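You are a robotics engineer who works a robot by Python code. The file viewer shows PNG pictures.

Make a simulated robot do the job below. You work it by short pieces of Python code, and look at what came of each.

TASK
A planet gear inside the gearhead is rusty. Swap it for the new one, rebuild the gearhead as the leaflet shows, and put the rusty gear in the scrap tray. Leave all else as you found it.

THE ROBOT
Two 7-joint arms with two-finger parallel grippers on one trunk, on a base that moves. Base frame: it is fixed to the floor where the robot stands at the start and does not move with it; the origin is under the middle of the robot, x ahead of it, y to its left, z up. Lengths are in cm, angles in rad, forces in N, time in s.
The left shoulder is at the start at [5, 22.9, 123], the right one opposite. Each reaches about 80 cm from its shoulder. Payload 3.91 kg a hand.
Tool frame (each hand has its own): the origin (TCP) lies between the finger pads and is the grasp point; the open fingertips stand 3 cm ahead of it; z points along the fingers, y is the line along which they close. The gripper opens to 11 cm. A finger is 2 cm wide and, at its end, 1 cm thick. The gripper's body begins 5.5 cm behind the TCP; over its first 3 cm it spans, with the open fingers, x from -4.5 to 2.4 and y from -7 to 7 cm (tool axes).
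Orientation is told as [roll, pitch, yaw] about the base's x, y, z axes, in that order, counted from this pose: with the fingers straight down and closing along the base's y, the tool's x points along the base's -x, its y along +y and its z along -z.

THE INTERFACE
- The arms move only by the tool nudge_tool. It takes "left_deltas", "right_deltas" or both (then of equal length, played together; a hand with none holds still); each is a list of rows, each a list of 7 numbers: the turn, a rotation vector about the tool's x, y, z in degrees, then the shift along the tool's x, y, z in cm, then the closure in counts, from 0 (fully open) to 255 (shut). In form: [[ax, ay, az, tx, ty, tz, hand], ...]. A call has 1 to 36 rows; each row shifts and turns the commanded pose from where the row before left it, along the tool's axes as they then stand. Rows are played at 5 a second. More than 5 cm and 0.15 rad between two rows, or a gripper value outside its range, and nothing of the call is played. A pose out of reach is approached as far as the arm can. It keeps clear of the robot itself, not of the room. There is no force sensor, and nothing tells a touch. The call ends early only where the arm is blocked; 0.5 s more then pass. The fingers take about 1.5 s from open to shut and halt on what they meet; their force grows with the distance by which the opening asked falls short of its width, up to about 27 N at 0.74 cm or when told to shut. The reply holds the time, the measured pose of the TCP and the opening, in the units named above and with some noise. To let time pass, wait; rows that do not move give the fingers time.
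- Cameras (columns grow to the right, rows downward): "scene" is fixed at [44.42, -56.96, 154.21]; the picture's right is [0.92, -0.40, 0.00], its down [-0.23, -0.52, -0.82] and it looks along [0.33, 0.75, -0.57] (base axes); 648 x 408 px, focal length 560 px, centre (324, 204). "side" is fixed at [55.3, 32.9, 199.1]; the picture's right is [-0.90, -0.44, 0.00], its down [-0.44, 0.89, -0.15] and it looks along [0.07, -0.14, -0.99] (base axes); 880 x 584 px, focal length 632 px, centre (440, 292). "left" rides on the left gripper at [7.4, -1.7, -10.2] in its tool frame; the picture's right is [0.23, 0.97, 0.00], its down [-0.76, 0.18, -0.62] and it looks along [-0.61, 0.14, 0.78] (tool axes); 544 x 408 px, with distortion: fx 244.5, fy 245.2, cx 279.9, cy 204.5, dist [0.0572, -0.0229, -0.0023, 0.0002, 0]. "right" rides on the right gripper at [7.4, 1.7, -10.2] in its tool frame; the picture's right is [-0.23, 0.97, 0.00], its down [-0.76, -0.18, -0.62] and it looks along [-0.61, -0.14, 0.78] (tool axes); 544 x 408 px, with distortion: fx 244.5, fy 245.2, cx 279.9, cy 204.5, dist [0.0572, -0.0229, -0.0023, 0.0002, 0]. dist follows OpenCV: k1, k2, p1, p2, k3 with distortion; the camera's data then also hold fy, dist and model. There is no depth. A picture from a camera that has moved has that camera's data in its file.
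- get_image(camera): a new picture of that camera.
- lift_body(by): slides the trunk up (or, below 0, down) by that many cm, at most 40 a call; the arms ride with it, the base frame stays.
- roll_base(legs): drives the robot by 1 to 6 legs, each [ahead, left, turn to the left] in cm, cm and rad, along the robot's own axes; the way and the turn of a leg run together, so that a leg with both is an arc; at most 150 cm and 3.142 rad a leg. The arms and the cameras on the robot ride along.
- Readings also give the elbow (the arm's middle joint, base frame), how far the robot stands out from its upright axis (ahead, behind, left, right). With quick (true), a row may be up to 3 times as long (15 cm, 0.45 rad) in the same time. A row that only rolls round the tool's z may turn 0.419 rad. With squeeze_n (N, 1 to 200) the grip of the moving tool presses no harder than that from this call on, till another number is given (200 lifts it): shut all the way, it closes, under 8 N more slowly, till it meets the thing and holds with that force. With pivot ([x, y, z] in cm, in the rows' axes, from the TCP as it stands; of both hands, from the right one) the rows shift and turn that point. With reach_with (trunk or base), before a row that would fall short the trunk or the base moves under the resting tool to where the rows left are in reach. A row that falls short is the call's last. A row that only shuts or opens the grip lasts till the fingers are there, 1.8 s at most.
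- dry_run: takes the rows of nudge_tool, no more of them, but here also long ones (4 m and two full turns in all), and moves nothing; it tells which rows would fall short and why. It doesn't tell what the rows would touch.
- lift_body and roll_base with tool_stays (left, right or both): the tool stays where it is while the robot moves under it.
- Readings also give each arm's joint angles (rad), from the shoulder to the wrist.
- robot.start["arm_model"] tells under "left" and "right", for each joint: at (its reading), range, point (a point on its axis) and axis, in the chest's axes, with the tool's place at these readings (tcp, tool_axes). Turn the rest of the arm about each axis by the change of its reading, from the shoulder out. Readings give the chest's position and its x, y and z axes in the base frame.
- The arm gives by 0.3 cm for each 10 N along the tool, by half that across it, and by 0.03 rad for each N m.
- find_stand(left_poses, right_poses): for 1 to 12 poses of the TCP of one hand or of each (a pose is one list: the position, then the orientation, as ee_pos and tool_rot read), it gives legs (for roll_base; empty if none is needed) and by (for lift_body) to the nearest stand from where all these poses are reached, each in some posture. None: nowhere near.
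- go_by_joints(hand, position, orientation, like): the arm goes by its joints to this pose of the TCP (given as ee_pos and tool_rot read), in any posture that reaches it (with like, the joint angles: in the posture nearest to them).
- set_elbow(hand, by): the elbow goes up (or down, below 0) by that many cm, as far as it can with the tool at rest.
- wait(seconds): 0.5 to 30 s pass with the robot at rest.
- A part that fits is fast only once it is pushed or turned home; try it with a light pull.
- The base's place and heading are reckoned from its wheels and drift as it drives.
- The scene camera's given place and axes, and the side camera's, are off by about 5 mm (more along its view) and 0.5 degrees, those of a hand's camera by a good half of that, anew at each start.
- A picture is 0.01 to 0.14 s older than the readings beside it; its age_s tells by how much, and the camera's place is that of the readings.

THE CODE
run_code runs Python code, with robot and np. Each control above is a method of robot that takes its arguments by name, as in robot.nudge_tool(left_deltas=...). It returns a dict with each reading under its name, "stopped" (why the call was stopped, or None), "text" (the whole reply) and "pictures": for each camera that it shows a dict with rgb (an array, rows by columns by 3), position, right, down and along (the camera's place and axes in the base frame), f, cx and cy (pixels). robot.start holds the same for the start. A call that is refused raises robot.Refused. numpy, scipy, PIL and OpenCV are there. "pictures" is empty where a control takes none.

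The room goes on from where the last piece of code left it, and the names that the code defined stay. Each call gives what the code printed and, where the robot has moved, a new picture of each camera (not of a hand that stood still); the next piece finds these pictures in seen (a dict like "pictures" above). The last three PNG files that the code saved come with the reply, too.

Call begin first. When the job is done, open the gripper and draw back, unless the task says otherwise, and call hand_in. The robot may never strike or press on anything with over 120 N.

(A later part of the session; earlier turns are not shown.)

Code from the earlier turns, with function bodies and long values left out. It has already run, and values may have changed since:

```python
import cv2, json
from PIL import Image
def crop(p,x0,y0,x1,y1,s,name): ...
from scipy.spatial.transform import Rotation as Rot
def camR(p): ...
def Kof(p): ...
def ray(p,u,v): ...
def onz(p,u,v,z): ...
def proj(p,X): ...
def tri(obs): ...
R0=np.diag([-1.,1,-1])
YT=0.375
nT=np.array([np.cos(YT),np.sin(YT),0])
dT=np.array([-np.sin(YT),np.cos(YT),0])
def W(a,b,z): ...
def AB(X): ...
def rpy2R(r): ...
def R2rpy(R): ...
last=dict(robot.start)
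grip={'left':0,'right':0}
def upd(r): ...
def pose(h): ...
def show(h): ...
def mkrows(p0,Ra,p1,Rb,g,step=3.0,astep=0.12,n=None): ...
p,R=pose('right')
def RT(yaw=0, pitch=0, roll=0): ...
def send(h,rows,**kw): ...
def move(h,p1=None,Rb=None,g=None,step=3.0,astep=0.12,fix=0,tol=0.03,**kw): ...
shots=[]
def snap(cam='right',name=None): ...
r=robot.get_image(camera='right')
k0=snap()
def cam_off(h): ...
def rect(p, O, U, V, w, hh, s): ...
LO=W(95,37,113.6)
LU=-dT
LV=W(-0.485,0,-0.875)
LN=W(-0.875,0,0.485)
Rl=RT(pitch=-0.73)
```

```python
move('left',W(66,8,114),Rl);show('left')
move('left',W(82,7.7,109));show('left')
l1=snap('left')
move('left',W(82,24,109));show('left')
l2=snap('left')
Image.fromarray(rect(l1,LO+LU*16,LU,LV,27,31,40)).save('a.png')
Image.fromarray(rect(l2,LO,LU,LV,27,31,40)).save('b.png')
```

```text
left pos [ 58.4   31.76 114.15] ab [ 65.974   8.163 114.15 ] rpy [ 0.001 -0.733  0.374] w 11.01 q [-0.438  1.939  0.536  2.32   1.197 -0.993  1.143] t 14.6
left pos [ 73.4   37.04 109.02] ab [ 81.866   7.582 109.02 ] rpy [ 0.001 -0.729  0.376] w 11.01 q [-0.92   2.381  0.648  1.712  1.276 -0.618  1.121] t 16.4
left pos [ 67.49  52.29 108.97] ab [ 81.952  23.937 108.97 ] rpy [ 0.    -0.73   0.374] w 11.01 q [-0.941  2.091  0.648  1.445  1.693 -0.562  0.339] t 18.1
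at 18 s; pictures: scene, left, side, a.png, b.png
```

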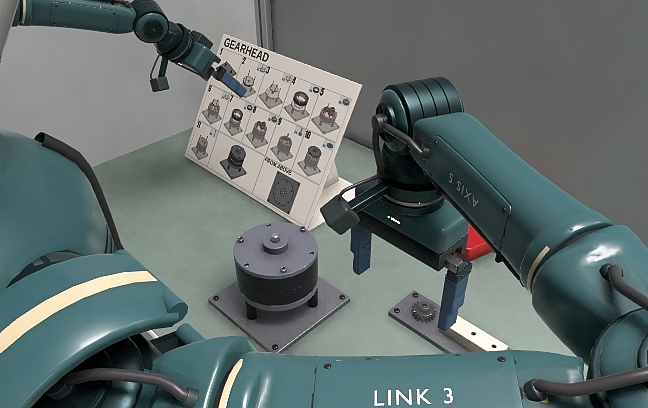

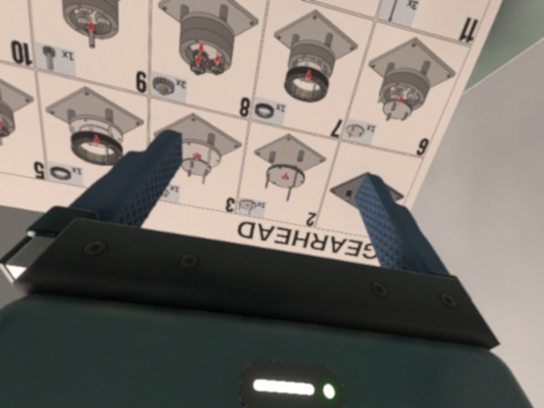

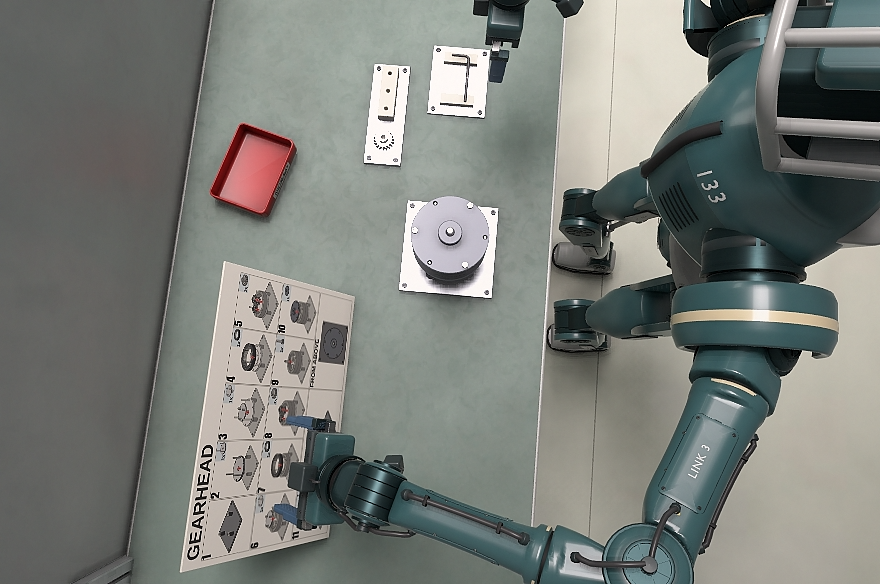

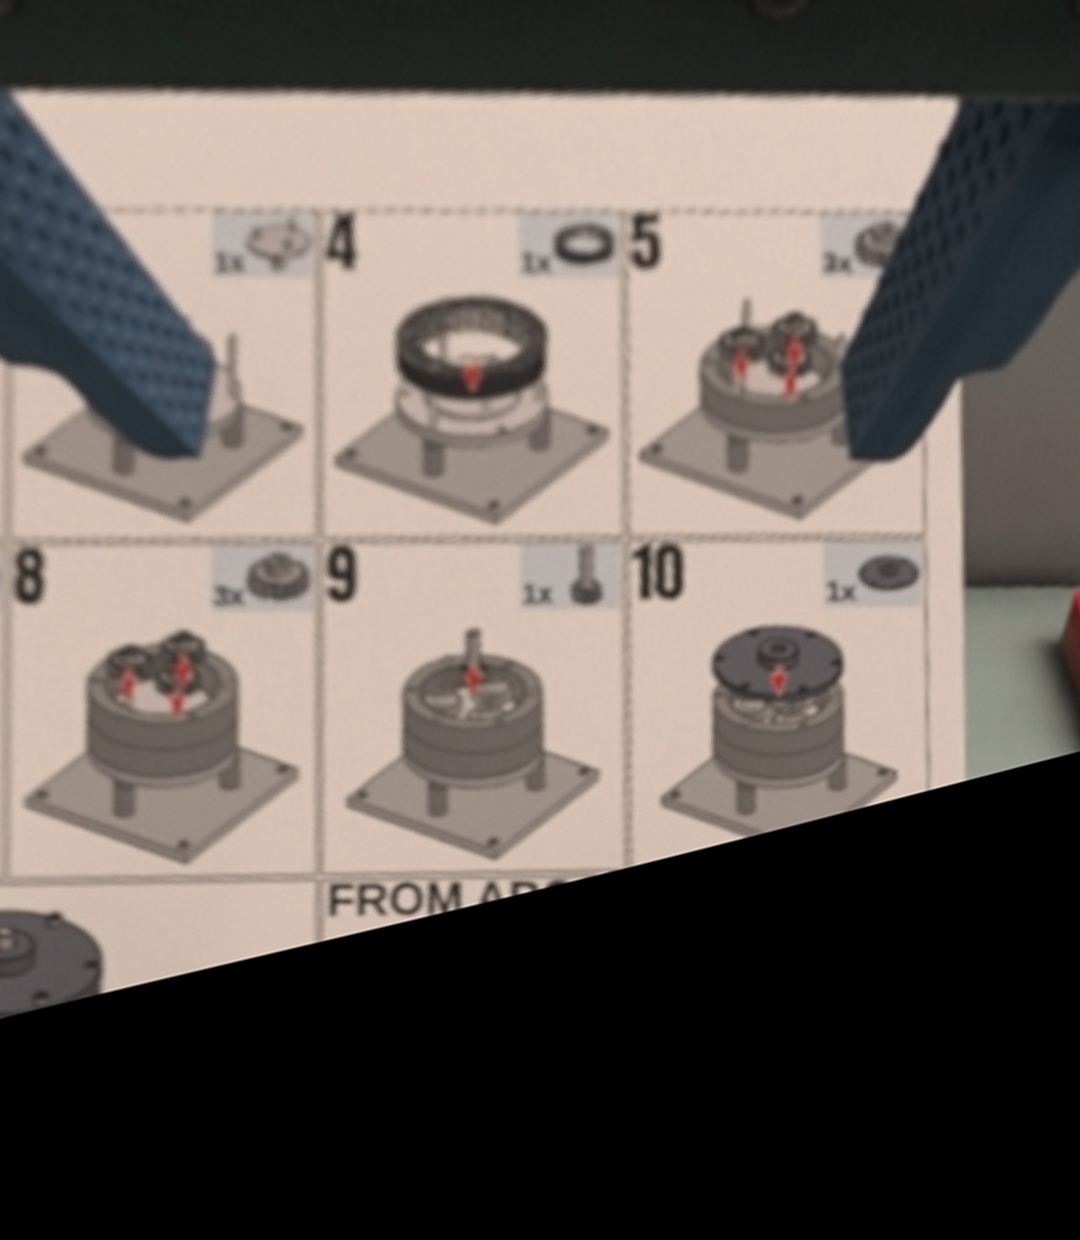

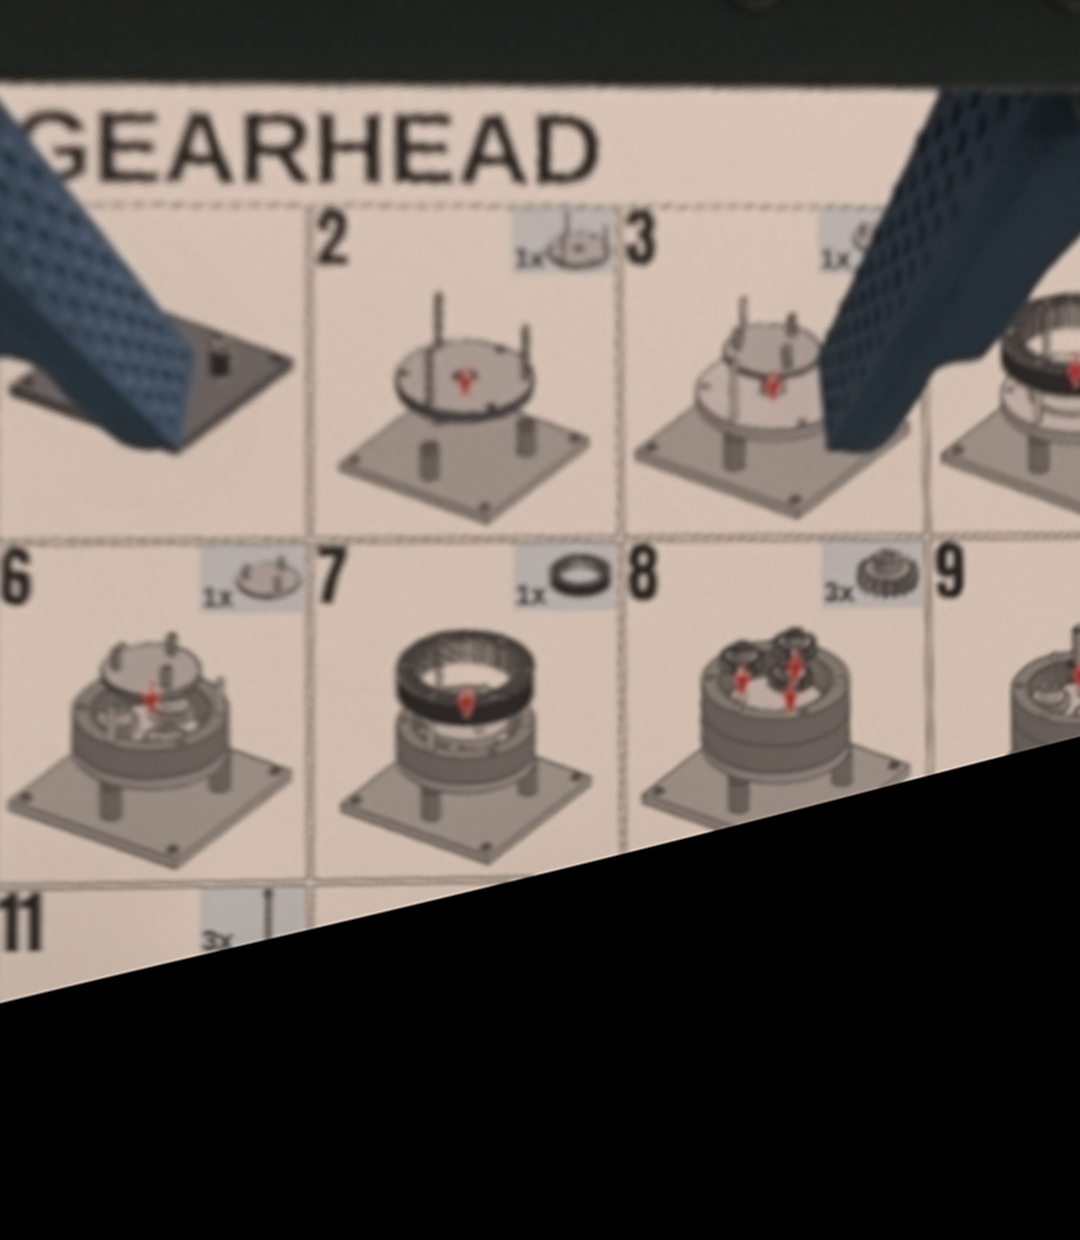

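```python
move('left',W(76,27,99));show('left')
l3=snap('left')
move('left',W(76,8,99));show('left')
l4=snap('left')
Image.fromarray(rect(l3,LO+LV*12,LU,LV,27,19,40)).save('a.png')
Image.fromarray(rect(l4,LO+LU*16+LV*12,LU,LV,27,19,40)).save('b.png')
move('left',W(62,14,112));
move('left',W(56,16,114),RT());show('left')
```

```text
left pos [60.85 53.16 98.96] ab [76.092 27.178 98.96 ] rpy [ 0.001 -0.732  0.374] w 11.01 q [-0.942  1.969  0.403  1.574  1.45  -0.307  0.501] t 19.3
left pos [67.87 35.12 98.97] ab [76.017  7.821 98.97 ] rpy [ 0.001 -0.729  0.375] w 11.01 q [-1.058  2.302  0.548  1.913  0.698 -0.611  1.623] t 21.2
left pos [ 46.26  35.44 113.96] ab [ 56.026  16.033 113.96 ] rpy [-0.001  0.001  0.371] w 11.01 q [-0.028  2.211  0.009  2.075  2.142 -1.262  0.408] t 25.1
at 25 s; pictures: scene, left, side, a.png, b.png
```

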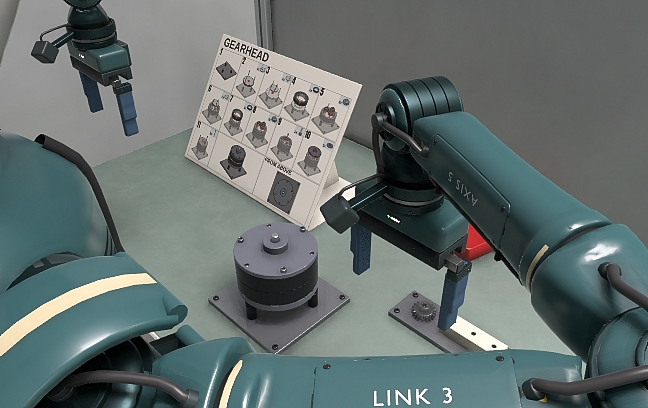

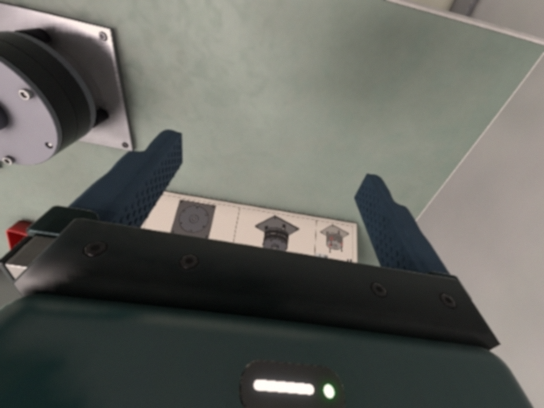

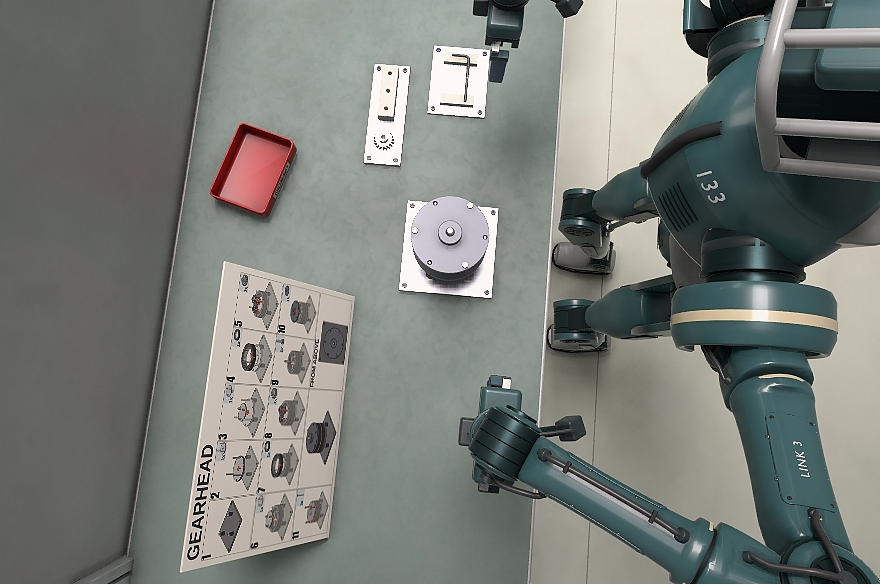

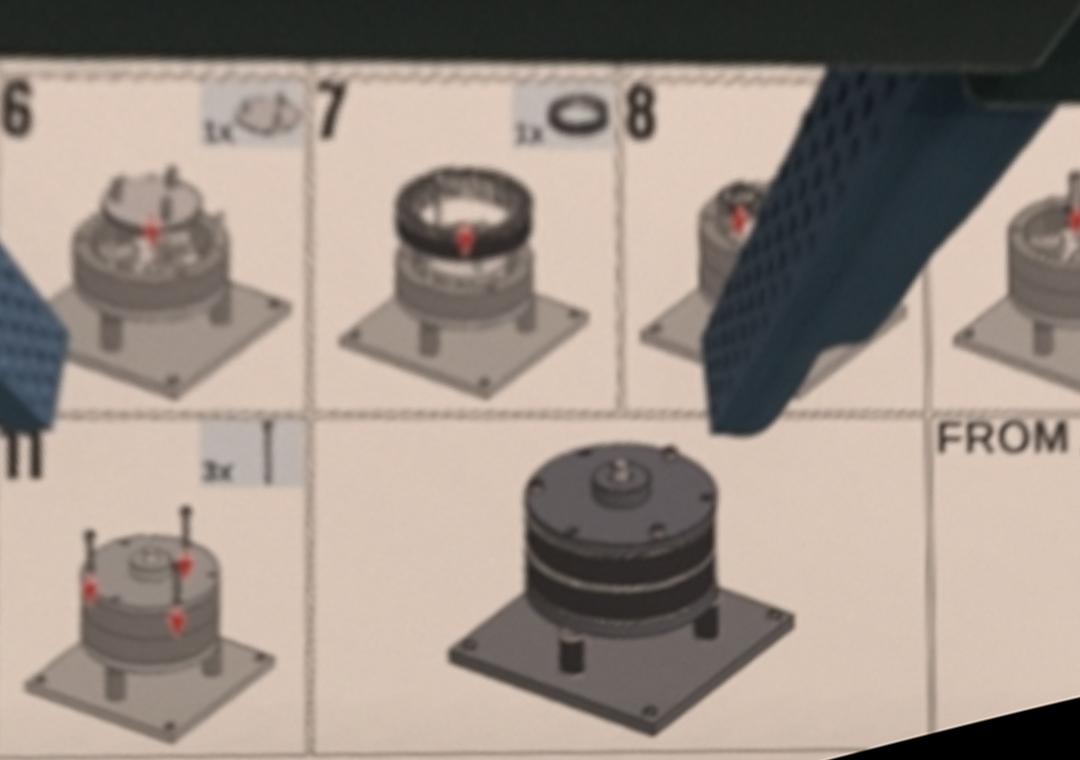

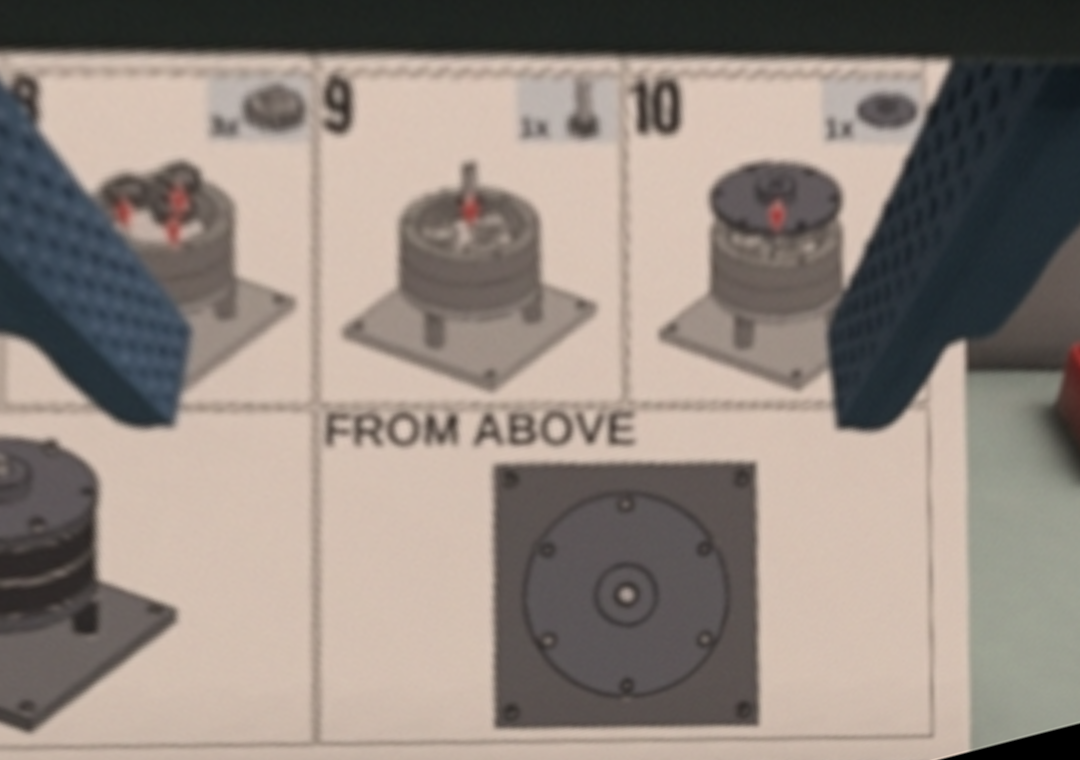

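```python
move('right',W(64,-15,112),RT());
move('right',W(64,-15,106),RT(),fix=1);show('right')
G=[]
G.append(snap())
for y in [-1.05,-2.1,-3.14,-4.2]:
    move('right',W(64,-15,106),RT(y),astep=0.14,fix=1);show('right');G.append(snap())
def mosaic(ims,cols,name):
    ims=[np.array(i) for i in ims];h=max(i.shape[0] for i in ims);w=max(i.shape[1] for i in ims);rows=(len(ims)+cols-1)//cols
    M=np.zeros((rows*h,cols*w,3),np.uint8)
    for k,i in enumerate(ims): M[k//cols*h:k//cols*h+i.shape[0],k%cols*w:k%cols*w+i.shape[1]]=i
    Image.fromarray(M).save(name)
mosaic([g['rgb'][:280] for g in G],2,'a.png')
crop(G[0],150,20,420,260,4,'b.png')
for g in G:
    print(g['tR'].T@(g['position']-g['tp']), (camR(g)@g['tR']).ravel())
```

```text
right pos [ 65.03   9.44 106.02] ab [ 63.969 -15.035 106.02 ] rpy [0.    0.004 0.376] w 11.02 q [ 1.759  0.061 -1.726  1.504 -1.367  1.443 -1.717] t 28.9
right pos [ 65.17   9.4  106.  ] ab [ 64.084 -15.123 106.   ] rpy [-0.003 -0.003 -0.679] w 11.02 q [ 1.819  0.049 -1.794  1.503 -1.306  1.388 -0.674] t 31.4
right pos [ 65.02   9.53 106.02] ab [ 63.992 -14.947 106.02 ] rpy [ 0.004  0.003 -1.73 ] w 11.02 q [ 1.89   0.028 -1.873  1.508 -1.227  1.314  0.363] t 34.3
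right pos [ 65.15   9.56 105.95] ab [ 64.124 -14.967 105.95 ] rpy [-0.004 -0.002 -2.769] w 11.02 q [ 1.974 -0.002 -1.976  1.501 -1.11   1.225  1.353] t 36.9
right pos [ 64.94   9.56 106.11] ab [ 63.929 -14.89  106.11 ] rpy [0.003 0.003 2.456] w 11.02 q [ 2.077 -0.056 -2.1    1.501 -0.963  1.131  2.346] t 39.3
[  7.349   1.831 -10.191] [-0.226  0.974  0.001 -0.762 -0.176 -0.623 -0.607 -0.141  0.782]
[  7.565   1.755 -10.328] [-0.226  0.974 -0.001 -0.762 -0.178 -0.622 -0.607 -0.14   0.783]
[  7.506   1.495 -10.312] [-0.228  0.974 -0.    -0.763 -0.179 -0.621 -0.605 -0.142  0.784]
[  7.314   1.494 -10.291] [-0.227  0.974  0.    -0.762 -0.177 -0.623 -0.607 -0.142  0.782]
[  7.382   1.627 -10.153] [-0.225  0.974 -0.002 -0.762 -0.177 -0.624 -0.608 -0.139  0.782]
at 39 s; pictures: scene, right, side, a.png, b.png
```

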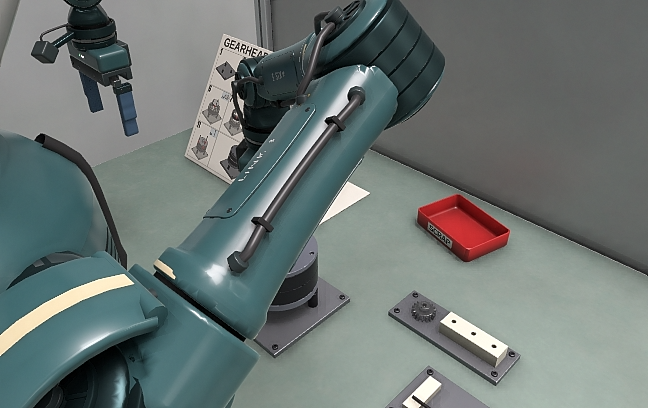

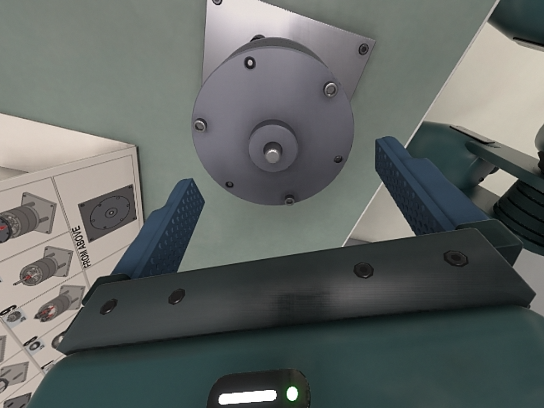

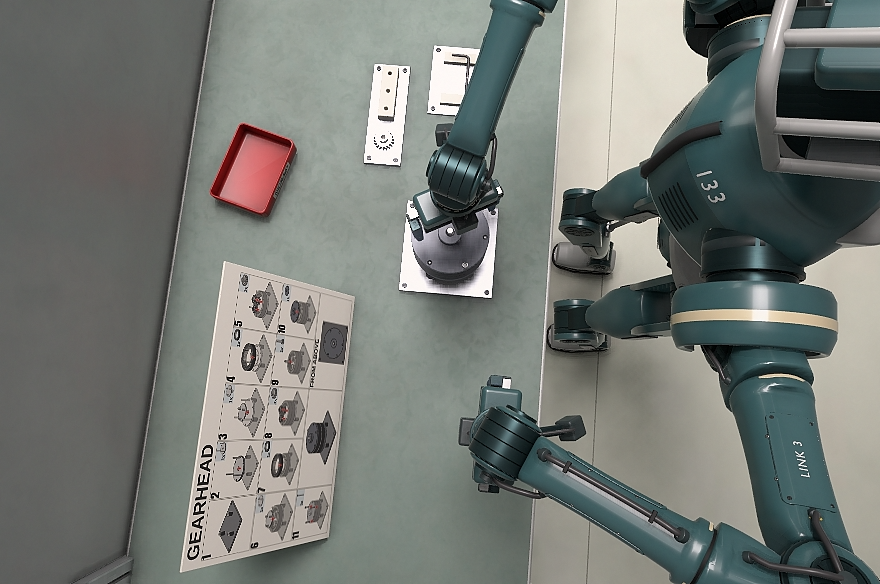

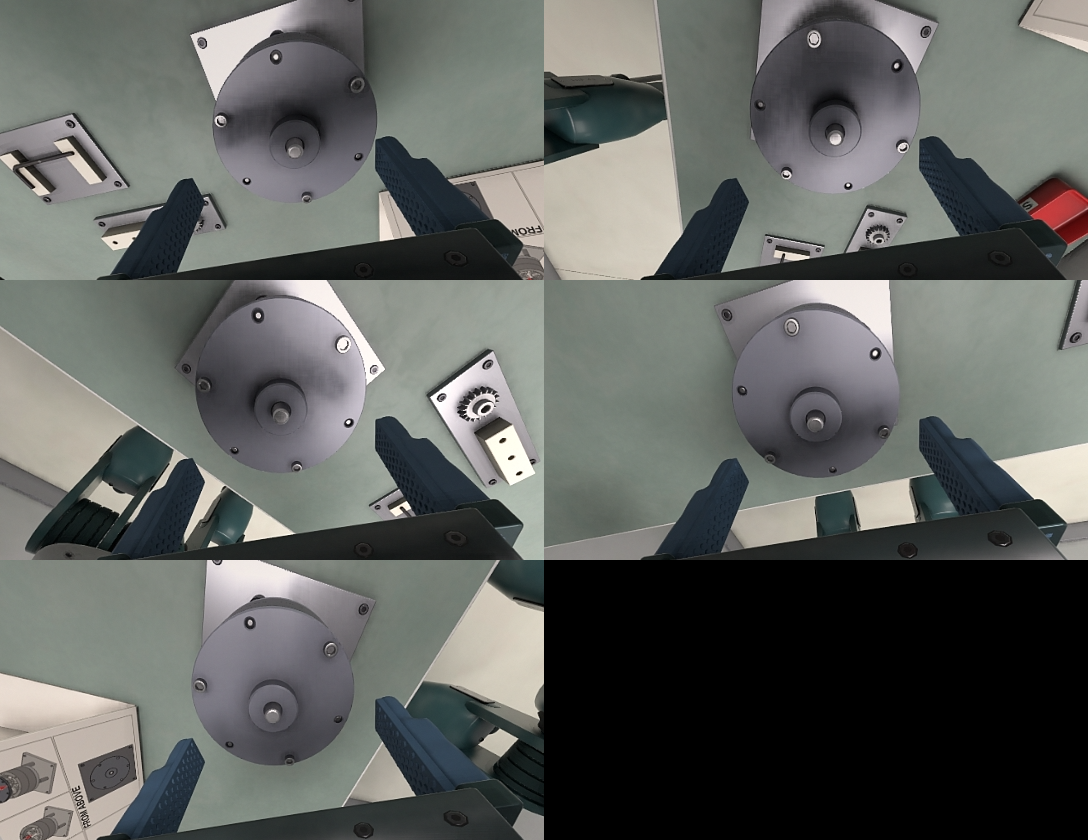

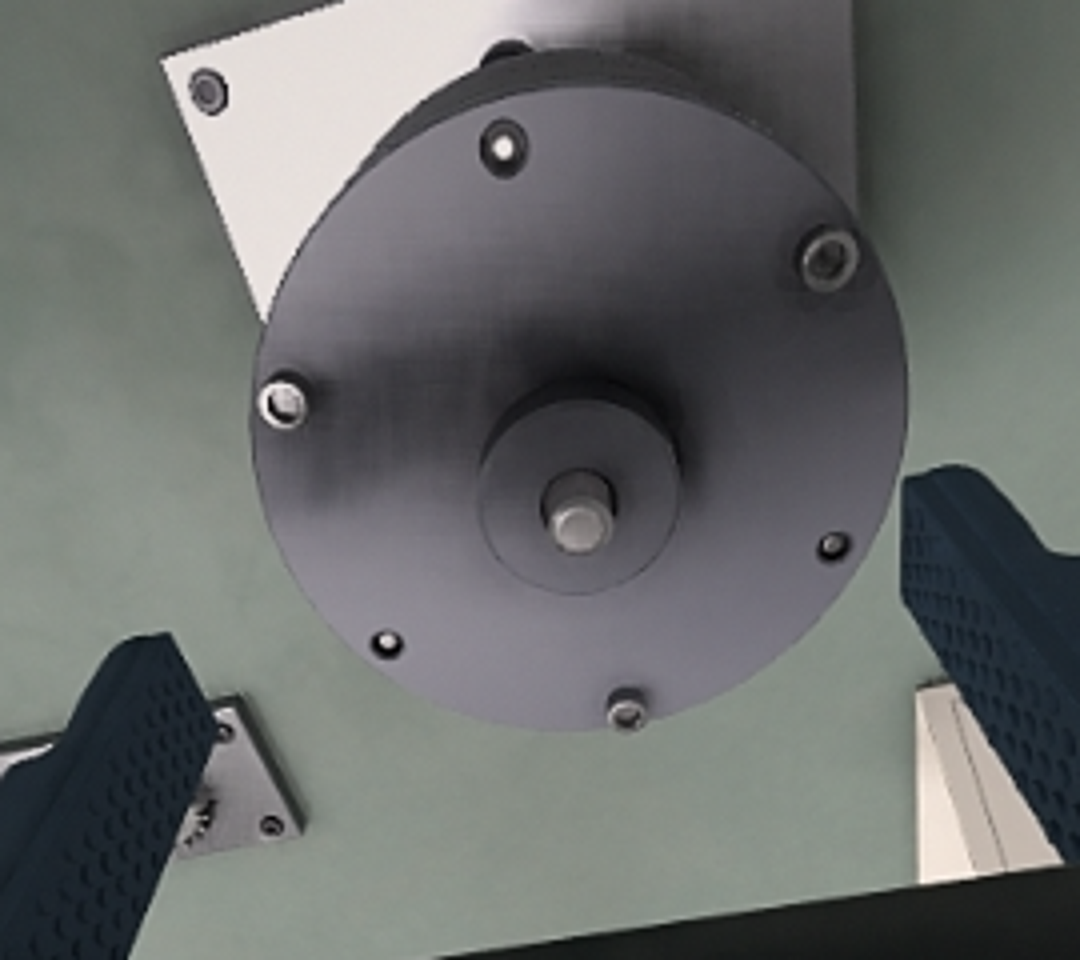

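```python
for i in range(6):
    upd(robot.wait(seconds=0.5));p,R=pose('right');s=snap()
    print(last['time'],p,last['right_tool_rot'],last['chest position'],'cam',s['position'],R.T@(s['position']-p),last['right_joint angles'])
for i in range(3):
    send('right',[[0,0,0,0.5,0,0,0]]);p,R=pose('right');print('m',last['time'],p,last['right_tool_rot'],last['chest position'])
    for j in range(2):
        upd(robot.wait(seconds=0.5));p,R=pose('right');print(' w',last['time'],p,last['right_tool_rot'],last['chest position'])
```

```text
39.8 [ 64.95   9.56 106.11] [0.003, 0.003, 2.456] [28.51, -12.3, 122.91] cam [ 69.63   3.67 116.29] [  7.382   1.627 -10.153] [2.077, -0.056, -2.1, 1.499, -0.963, 1.131, 2.346]
40.3 [ 64.95   9.56 106.11] [0.003, 0.003, 2.457] [28.51, -12.3, 122.91] cam [ 69.63   3.67 116.29] [  7.381   1.634 -10.153] [2.077, -0.056, -2.1, 1.501, -0.963, 1.131, 2.346]
40.8 [ 64.94   9.56 106.11] [0.003, 0.003, 2.457] [28.51, -12.3, 122.91] cam [ 69.63   3.68 116.29] [  7.382   1.62  -10.153] [2.077, -0.056, -2.1, 1.501, -0.963, 1.131, 2.346]
41.4 [ 64.94   9.56 106.11] [0.003, 0.003, 2.457] [28.51, -12.3, 122.91] cam [ 69.63   3.68 116.29] [  7.382   1.62  -10.153] [2.077, -0.056, -2.1, 1.501, -0.963, 1.131, 2.346]
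41.9 [ 64.94   9.56 106.11] [0.003, 0.003, 2.457] [28.51, -12.3, 122.91] cam [ 69.63   3.68 116.29] [  7.382   1.62  -10.153] [2.077, -0.056, -2.1, 1.501, -0.963, 1.131, 2.346]
42.4 [ 64.94   9.56 106.11] [0.003, 0.003, 2.457] [28.51, -12.3, 122.91] cam [ 69.63   3.68 116.29] [  7.382   1.62  -10.153] [2.077, -0.056, -2.1, 1.501, -0.963, 1.131, 2.346]
m 42.9 [ 65.35   9.12 105.98] [0.003, 0.003, 2.457] [28.51, -12.3, 122.91]
 w 43.4 [ 65.35   9.12 105.96] [0.003, 0.003, 2.456] [28.5, -12.3, 122.91]
 w 43.9 [ 65.34   9.12 105.96] [0.003, 0.003, 2.457] [28.51, -12.3, 122.91]
m 44.7 [ 65.81   8.88 106.09] [0.003, 0.003, 2.456] [28.5, -12.29, 122.91]
 w 45.2 [ 65.8    8.88 106.09] [0.003, 0.003, 2.456] [28.51, -12.3, 122.91]
 w 45.7 [ 65.8    8.88 106.09] [0.003, 0.003, 2.457] [28.51, -12.3, 122.91]
m 46.4 [ 66.15   8.6  105.91] [0.003, 0.003, 2.457] [28.5, -12.29, 122.91]
 w 46.9 [ 66.17   8.6  105.92] [0.003, 0.003, 2.457] [28.5, -12.3, 122.91]
 w 47.4 [ 66.17   8.6  105.92] [0.003, 0.003, 2.457] [28.51, -12.3, 122.91]
at 47 s; pictures: scene, right, side
```

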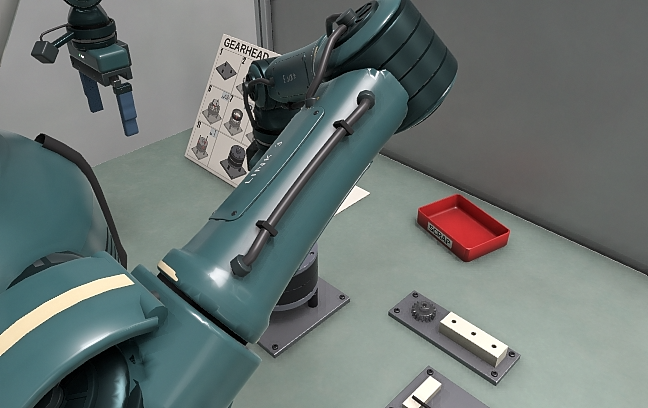

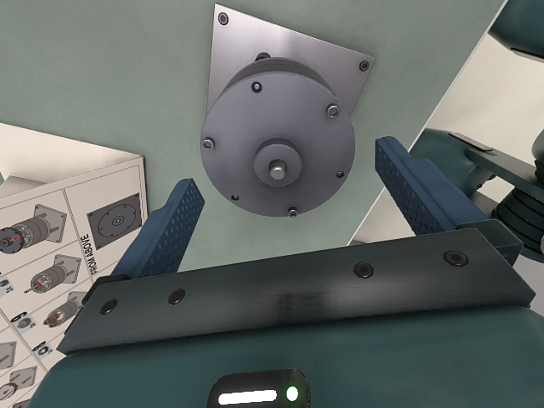

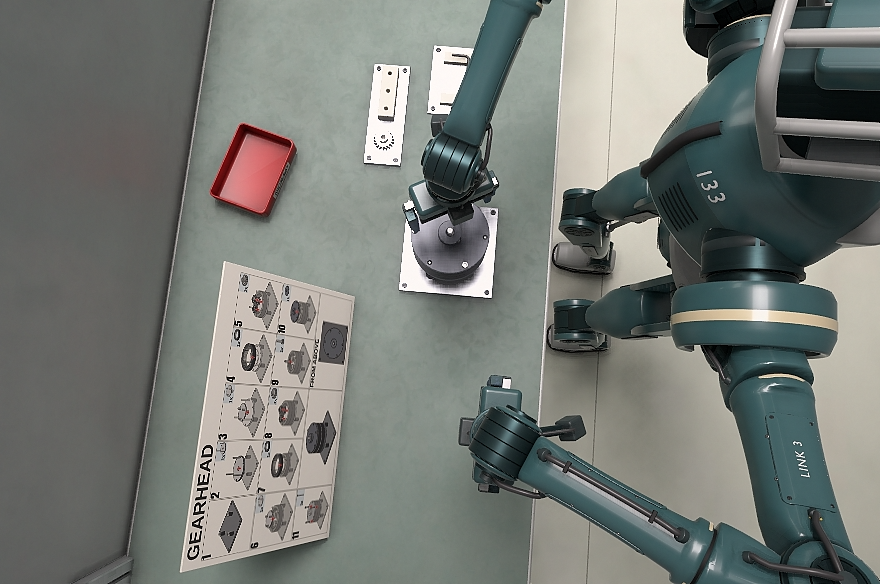

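```python
s0=snap();pp,RR=pose('right')
for i in range(8):
    send('right',[[0,0,0,-0.2,0,0,0]]);p,R=pose('right');s=snap()
    print(RR.T@(p-pp),RR.T@(s['position']-s0['position']),Rot.from_matrix(camR(s0)@camR(s).T).as_rotvec()*1000,last['right_joint angles'])
for i in range(4):
    send('right',[[0,0,0,0,0.05,0,0]]);p,R=pose('right');s=snap()
    print(RR.T@(p-pp),RR.T@(s['position']-s0['position']),Rot.from_matrix(camR(s0)@camR(s).T).as_rotvec()*1000,last['right_joint angles'])
```

```text
[-0.174  0.103 -0.06 ] [-0.181  0.031  0.04 ] [0.502 0.994 1.643] [2.075, -0.024, -2.11, 1.513, -0.97, 1.129, 2.327]
[-0.294 -0.108 -0.071] [-0.375 -0.016 -0.061] [0.962 1.997 0.397] [2.075, -0.03, -2.108, 1.508, -0.969, 1.131, 2.327]
[-0.611  0.074 -0.112] [-0.509  0.041 -0.081] [-0.693  2.306  0.592] [2.075, -0.033, -2.107, 1.51, -0.969, 1.131, 2.332]
[-0.737 -0.017 -0.152] [-0.755 -0.055 -0.032] [1.515 1.755 0.95 ] [2.075, -0.038, -2.105, 1.506, -0.967, 1.131, 2.334]
[-1.012 -0.038 -0.083] [-0.959 -0.005 -0.033] [0.396 2.266 0.75 ] [2.075, -0.044, -2.103, 1.503, -0.967, 1.133, 2.335]
[-1.177  0.045 -0.103] [-1.132  0.021 -0.053] [1.67  1.106 1.856] [2.075, -0.047, -2.101, 1.504, -0.967, 1.131, 2.34]
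[-1.377 -0.011 -0.224] [-1.441  0.054 -0.164] [ 2.212  2.028 -0.061] [2.077, -0.052, -2.1, 1.501, -0.963, 1.134, 2.342]
[-1.487  0.155 -0.064] [-1.64  -0.017  0.005] [-0.379  1.43  -0.915] [2.075, -0.056, -2.1, 1.501, -0.965, 1.131, 2.347]
[-1.48   0.163 -0.074] [-1.641 -0.003 -0.005] [-0.479  1.537 -1.071] [2.075, -0.056, -2.1, 1.501, -0.963, 1.131, 2.347]
[-1.484  0.127 -0.044] [-1.532  0.179 -0.034] [0.619 0.293 1.168] [2.077, -0.054, -2.1, 1.506, -0.965, 1.129, 2.349]
[-1.476  0.121 -0.054] [-1.524  0.173 -0.044] [0.739 0.324 1.129] [2.077, -0.054, -2.1, 1.506, -0.965, 1.129, 2.349]
[-1.528  0.215 -0.124] [-1.539  0.328 -0.134] [ 1.017 -1.271  0.919] [2.08, -0.054, -2.098, 1.513, -0.965, 1.127, 2.354]
at 53 s; pictures: scene, right, side
```

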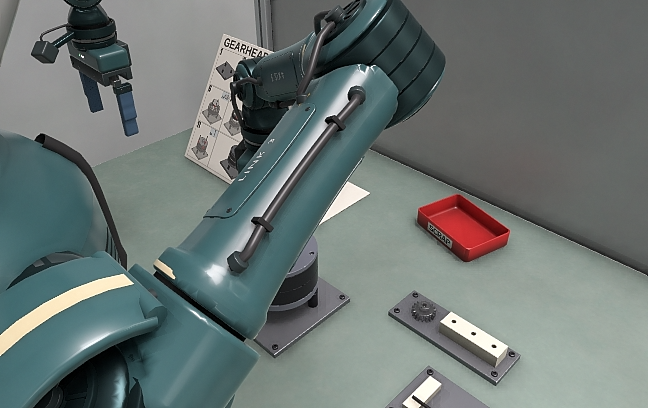

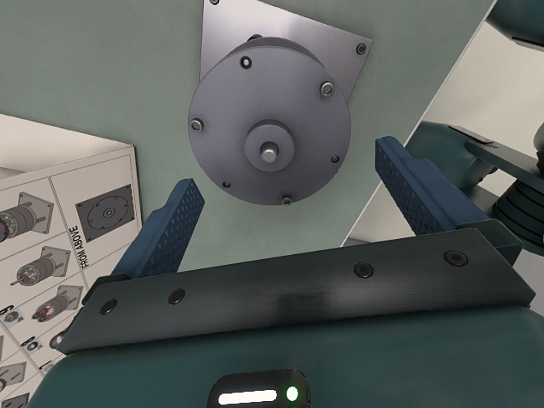

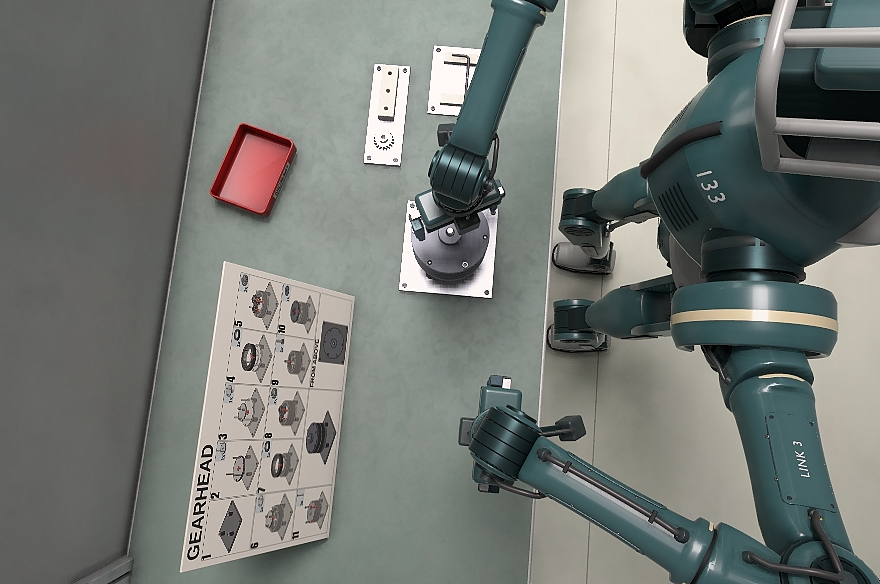

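```python
F0={}
F0['shaft']=tri([(G[0],294.7,151.3),(G[3],271,143),(G[2],281,135),(G[4],272.5,154)])
F0['S1']=tri([(G[0],221,120.3),(G[3],340,152.5),(G[1],270,39)])   # near right
F0['S2']=tri([(G[0],357,85),(G[3],226,179),(G[1],243,174)])
F0['S3']=tri([(G[0],307,198.3),(G[3],248,47.5),(G[1],359,147)])
for k,v in F0.items(): print(k,AB(v[0]),v[1])
for g in G:
    print([np.round(proj(g,v[0])[0],1) for v in F0.values()])
```

```text
shaft [ 64.452 -14.119 100.24 ] [0.159, 0.048, 0.086, 0.151]
S1 [ 61.874 -15.33  100.475] [2.839, 3.513, 6.092]
S2 [ 62.107 -12.06  104.836] [2.609, 2.585, 2.468]
S3 [ 69.975 -13.974  98.787] [0.146, 0.169, 0.089]
[array([292.5, 150.7]), array([266.4, 119.8]), array([328.2, 141. ]), array([305.4, 198.9])]
[array([289.1, 136.9]), array([248.2, 144.2]), array([258. , 123.5]), array([357.9, 146.7])]
[array([279.8, 135.4]), array([266.1, 171.3]), array([222.4, 172. ]), array([342.2,  64.1])]
[array([270.3, 143.1]), array([294.7, 172.8]), array([245.3, 216.9]), array([245.1,  47. ])]
[array([270.4, 154.2]), array([310.4, 149.9]), array([295.7, 225.1]), array([196.4, 126.7])]
at 53 s; pictures: none, as the robot has not moved
```

```python
def top(p,a,b,z,half,s):
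    # view from above in bench axes: picture up = +a, picture left = +b
    return rect(p,W(a+half,b+half,z),-dT,-nT,2*half,2*half,s)
mosaic([top(g,64.45,-14.1,98.2,7.5,36) for g in G[:4]],2,'a.png')
mosaic([top(g,64.45+5.53*np.cos(t),-14.1+5.53*np.sin(t),98.7,1.0,100) for t in (0.026,0.026+2.094,0.026-2.094) for g in G],5,'b.png')
```

```text
at 53 s; pictures: a.png, b.png
```

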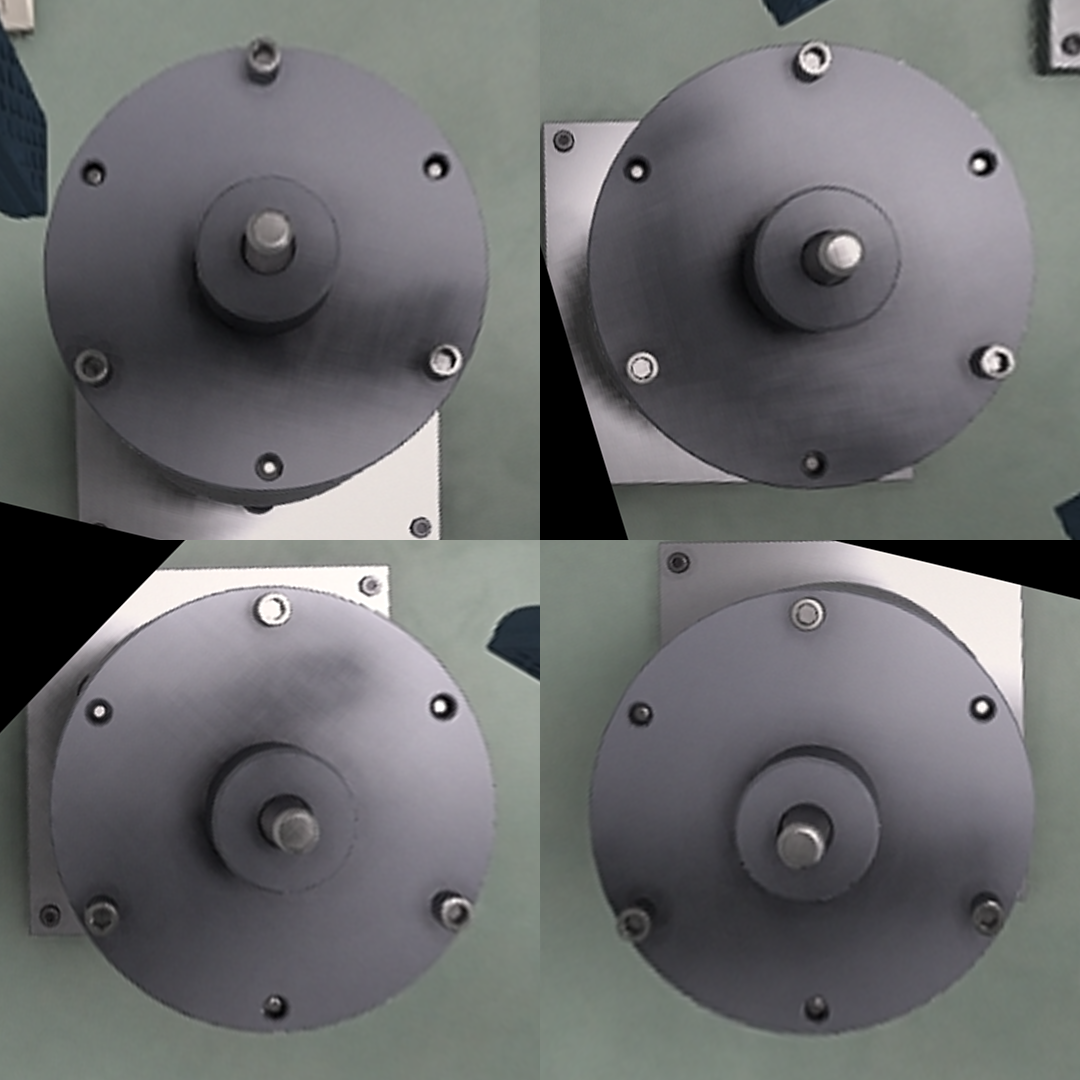

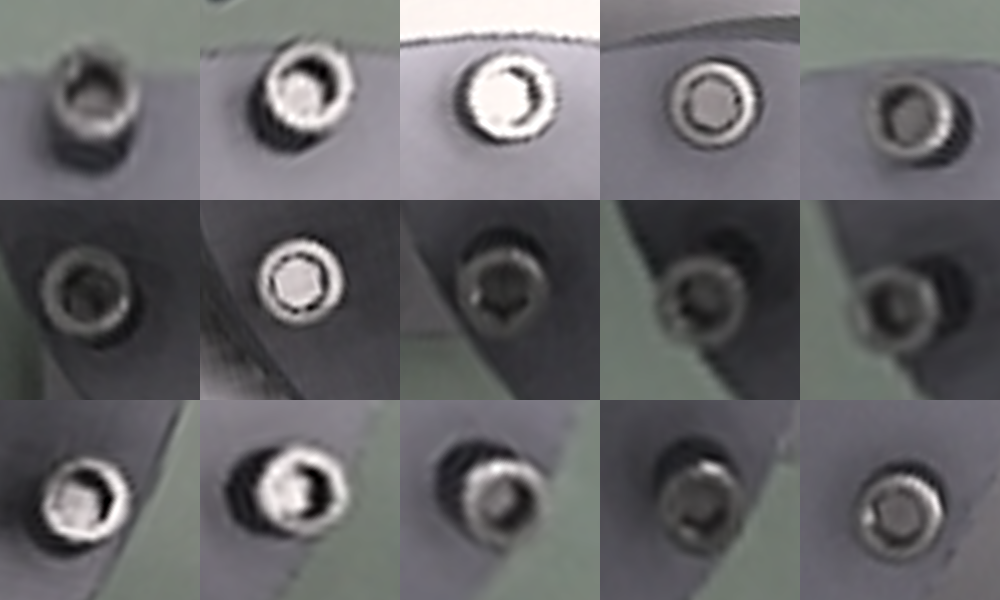

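```python
import time
cmd={h:[*pose(h),1] for h in('left','right')}   # p,R,n
def integ(p,R,rows):
    for r in rows:
        p=p+R@np.array(r[3:6]);R=R@Rot.from_rotvec(np.radians(r[:3])).as_matrix()
    return p,R
def resid(h):
    p,R=pose(h);return p-cmd[h][0],Rot.from_matrix(R@cmd[h][1].T).as_rotvec()
def learn(h):
    dp,dr=resid(h);c=cmd[h];c[2]+=1;k=max(1/c[2],0.04)
    c[0]=c[0]+k*dp;c[1]=Rot.from_rotvec(k*dr).as_matrix()@c[1]
def resync(h): cmd[h]=[*pose(h),1]
class Halt(Exception): pass
def send(h,rows,free=True,**kw):
    r=None
    for i in range(0,len(rows),36):
        rr=[[float(x) for x in q] for q in rows[i:i+36]]
        r=upd(robot.nudge_tool(**{h+'_deltas':rr},**kw))
        cmd[h][0],cmd[h][1]=integ(cmd[h][0],cmd[h][1],rr); grip[h]=rr[-1][6]
        if r.get('stopped'):
            print(r['text']);resync(h);raise Halt(r['stopped'])
    dp,dr=resid(h)
    if free:
        if np.linalg.norm(dp)>0.35 or np.linalg.norm(dr)>0.02: print('!! resid',AB(dp),AB(dr))
        elif np.abs(np.array(rows)[:,:6]).sum()>0.3: learn(h)
    return r
def move(h,p1=None,Rb=None,g=None,step=3.0,astep=0.13,free=True,n=None,**kw):
    p,R=cmd[h][:2]
    p1=p if p1 is None else np.array(p1,float); Rb=R if Rb is None else Rb
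    return send(h,mkrows(p,R,p1,Rb,grip[h] if g is None else g,step,astep,n),free,**kw)
def snap(cam='right',name=None):
    r=robot.get_image(camera=cam); p=dict(r['pictures'][cam]); p['cam']=cam
    if cam in('left','right'):
        p['mp'],p['mR']=pose(cam); p['tp'],p['tR']=cmd[cam][0].copy(),cmd[cam][1].copy(); p['w']=last[cam+'_gripper_width']
    p['id']=len(shots); shots.append(p)
    if name: Image.fromarray(p['rgb']).save(name)
    return p
def show(h):
    p,R=pose(h);dp,dr=resid(h);print(h,'cmd',AB(cmd[h][0]),'res',AB(dp),AB(dr),'w',last[h+'_gripper_width'],'q',np.array(last[h+'_joint angles']),'t',last['time'])
GC=np.array([64.45,-14.1])
V=[]
def tilt(yaw,px=0,py=0): return RT(yaw)@Rot.from_rotvec([px,py,0]).as_matrix()
plan=[(-4.2,0,0,0,0,105),(-4.2,0,0,2,-2,112),(-3.14,0,0.25,0,0,106),(-3.14,0,0,0,0,105),(-2.6,0.25,0,0,0,107),(-2.1,0,0,0,0,105),(-2.1,0,0,0,3,112),(-1.57,0,-0.25,0,0,106),(-1.05,0,0,0,0,105),(-0.5,-0.25,0,0,0,107),(0,0,0,0,0,105),(0,0,0.3,0,0,106),(0,0,0,3,-4,110),(0,0,0,-3,3,114),(0.5,0,0,0,0,105)]
for yaw,px,py,da,db,z in plan:
    move('right',W(GC[0]+da,GC[1]+db,z),tilt(yaw,px,py));show('right');V.append(snap())
mosaic([g['rgb'][:270] for g in V],3,'a.png')
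```

```text
right cmd [ 64.392 -14.118 104.96 ] res [-0.058 -0.018 -0.04 ] [ 0.001 -0.001  0.005] w 11.02 q [ 2.049 -0.084 -2.107  1.468 -0.977  1.117  2.339] t 53.6
right cmd [ 66.461 -16.064 112.013] res [0.022 0.072 0.027] [-0.  0. -0.] w 11.02 q [ 2.133 -0.007 -2.04   1.401 -0.906  1.278  2.239] t 54.7
right cmd [ 64.426 -14.122 105.995] res [-0.071 -0.066 -0.015] [-0.002 -0.001  0.003] w 11.02 q [ 2.084 -0.059 -2.049  1.635 -1.307  1.082  1.567] t 57.1
right cmd [ 64.441 -14.07  105.004] res [-0.035  0.12   0.016] [0.002 0.002 0.005] w 11.02 q [ 1.951 -0.037 -1.988  1.461 -1.114  1.216  1.337] t 58.0
right cmd [ 64.456 -14.11  107.02 ] res [ 0.028 -0.052  0.1  ] [ 0.    -0.004  0.002] w 11.02 q [ 1.84   0.124 -1.826  1.482 -1.094  1.215  0.716] t 59.4
right cmd [ 64.442 -14.104 105.01 ] res [-0.051 -0.022  0.06 ] [ 0.001  0.    -0.003] w 11.02 q [ 1.866  0.    -1.885  1.461 -1.232  1.304  0.342] t 61.2
right cmd [ 64.442 -11.098 111.984] res [-0.057  0.015 -0.114] [ 0.004  0.001 -0.003] w 11.02 q [ 1.951 -0.082 -1.782  1.316 -1.14   1.443  0.305] t 62.2
right cmd [ 64.464 -14.1   106.013] res [ 0.109 -0.001  0.107] [ 0.002 -0.001  0.   ] w 11.02 q [ 1.857 -0.152 -1.874  1.283 -1.246  1.576 -0.209] t 63.7
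right cmd [ 64.46  -14.103 104.997] res [ 0.089 -0.031 -0.027] [ 0.002  0.001 -0.001] w 11.02 q [ 1.778  0.021 -1.784  1.457 -1.337  1.389 -0.684] t 65.1
right cmd [ 64.448 -14.099 107.004] res [-0.02   0.012  0.036] [ 0.002 -0.003  0.005] w 11.02 q [ 1.794  0.176 -1.733  1.674 -1.47   1.197 -1.141] t 66.6
right cmd [ 64.452 -14.093 104.998] res [ 0.027  0.082 -0.028] [-0.004  0.005 -0.002] w 11.02 q [ 1.752  0.023 -1.747  1.452 -1.363  1.429 -1.73 ] t 68.1
right cmd [ 64.452 -14.1   106.   ] res [ 0.022 -0.005  0.   ] [ 0.002 -0.002 -0.004] w 11.02 q [ 1.674 -0.019 -1.676  1.206 -1.155  1.607 -1.915] t 69.2
right cmd [ 67.449 -18.108 109.999] res [-0.011 -0.098 -0.019] [-0.001 -0.002 -0.002] w 11.02 q [ 1.815  0.136 -1.688  1.442 -1.323  1.52  -1.843] t 70.3
right cmd [ 61.454 -11.098 113.999] res [ 0.056  0.029 -0.019] [-0.003 -0.002 -0.002] w 11.02 q [ 1.908 -0.051 -1.625  1.417 -1.23   1.555 -1.672] t 71.5
right cmd [ 64.453 -14.099 105.005] res [0.05  0.014 0.075] [-0.002 -0.     0.001] w 11.02 q [ 1.726  0.031 -1.714  1.457 -1.4    1.452 -2.225] t 72.8
at 73 s; pictures: scene, right, side, a.png
```

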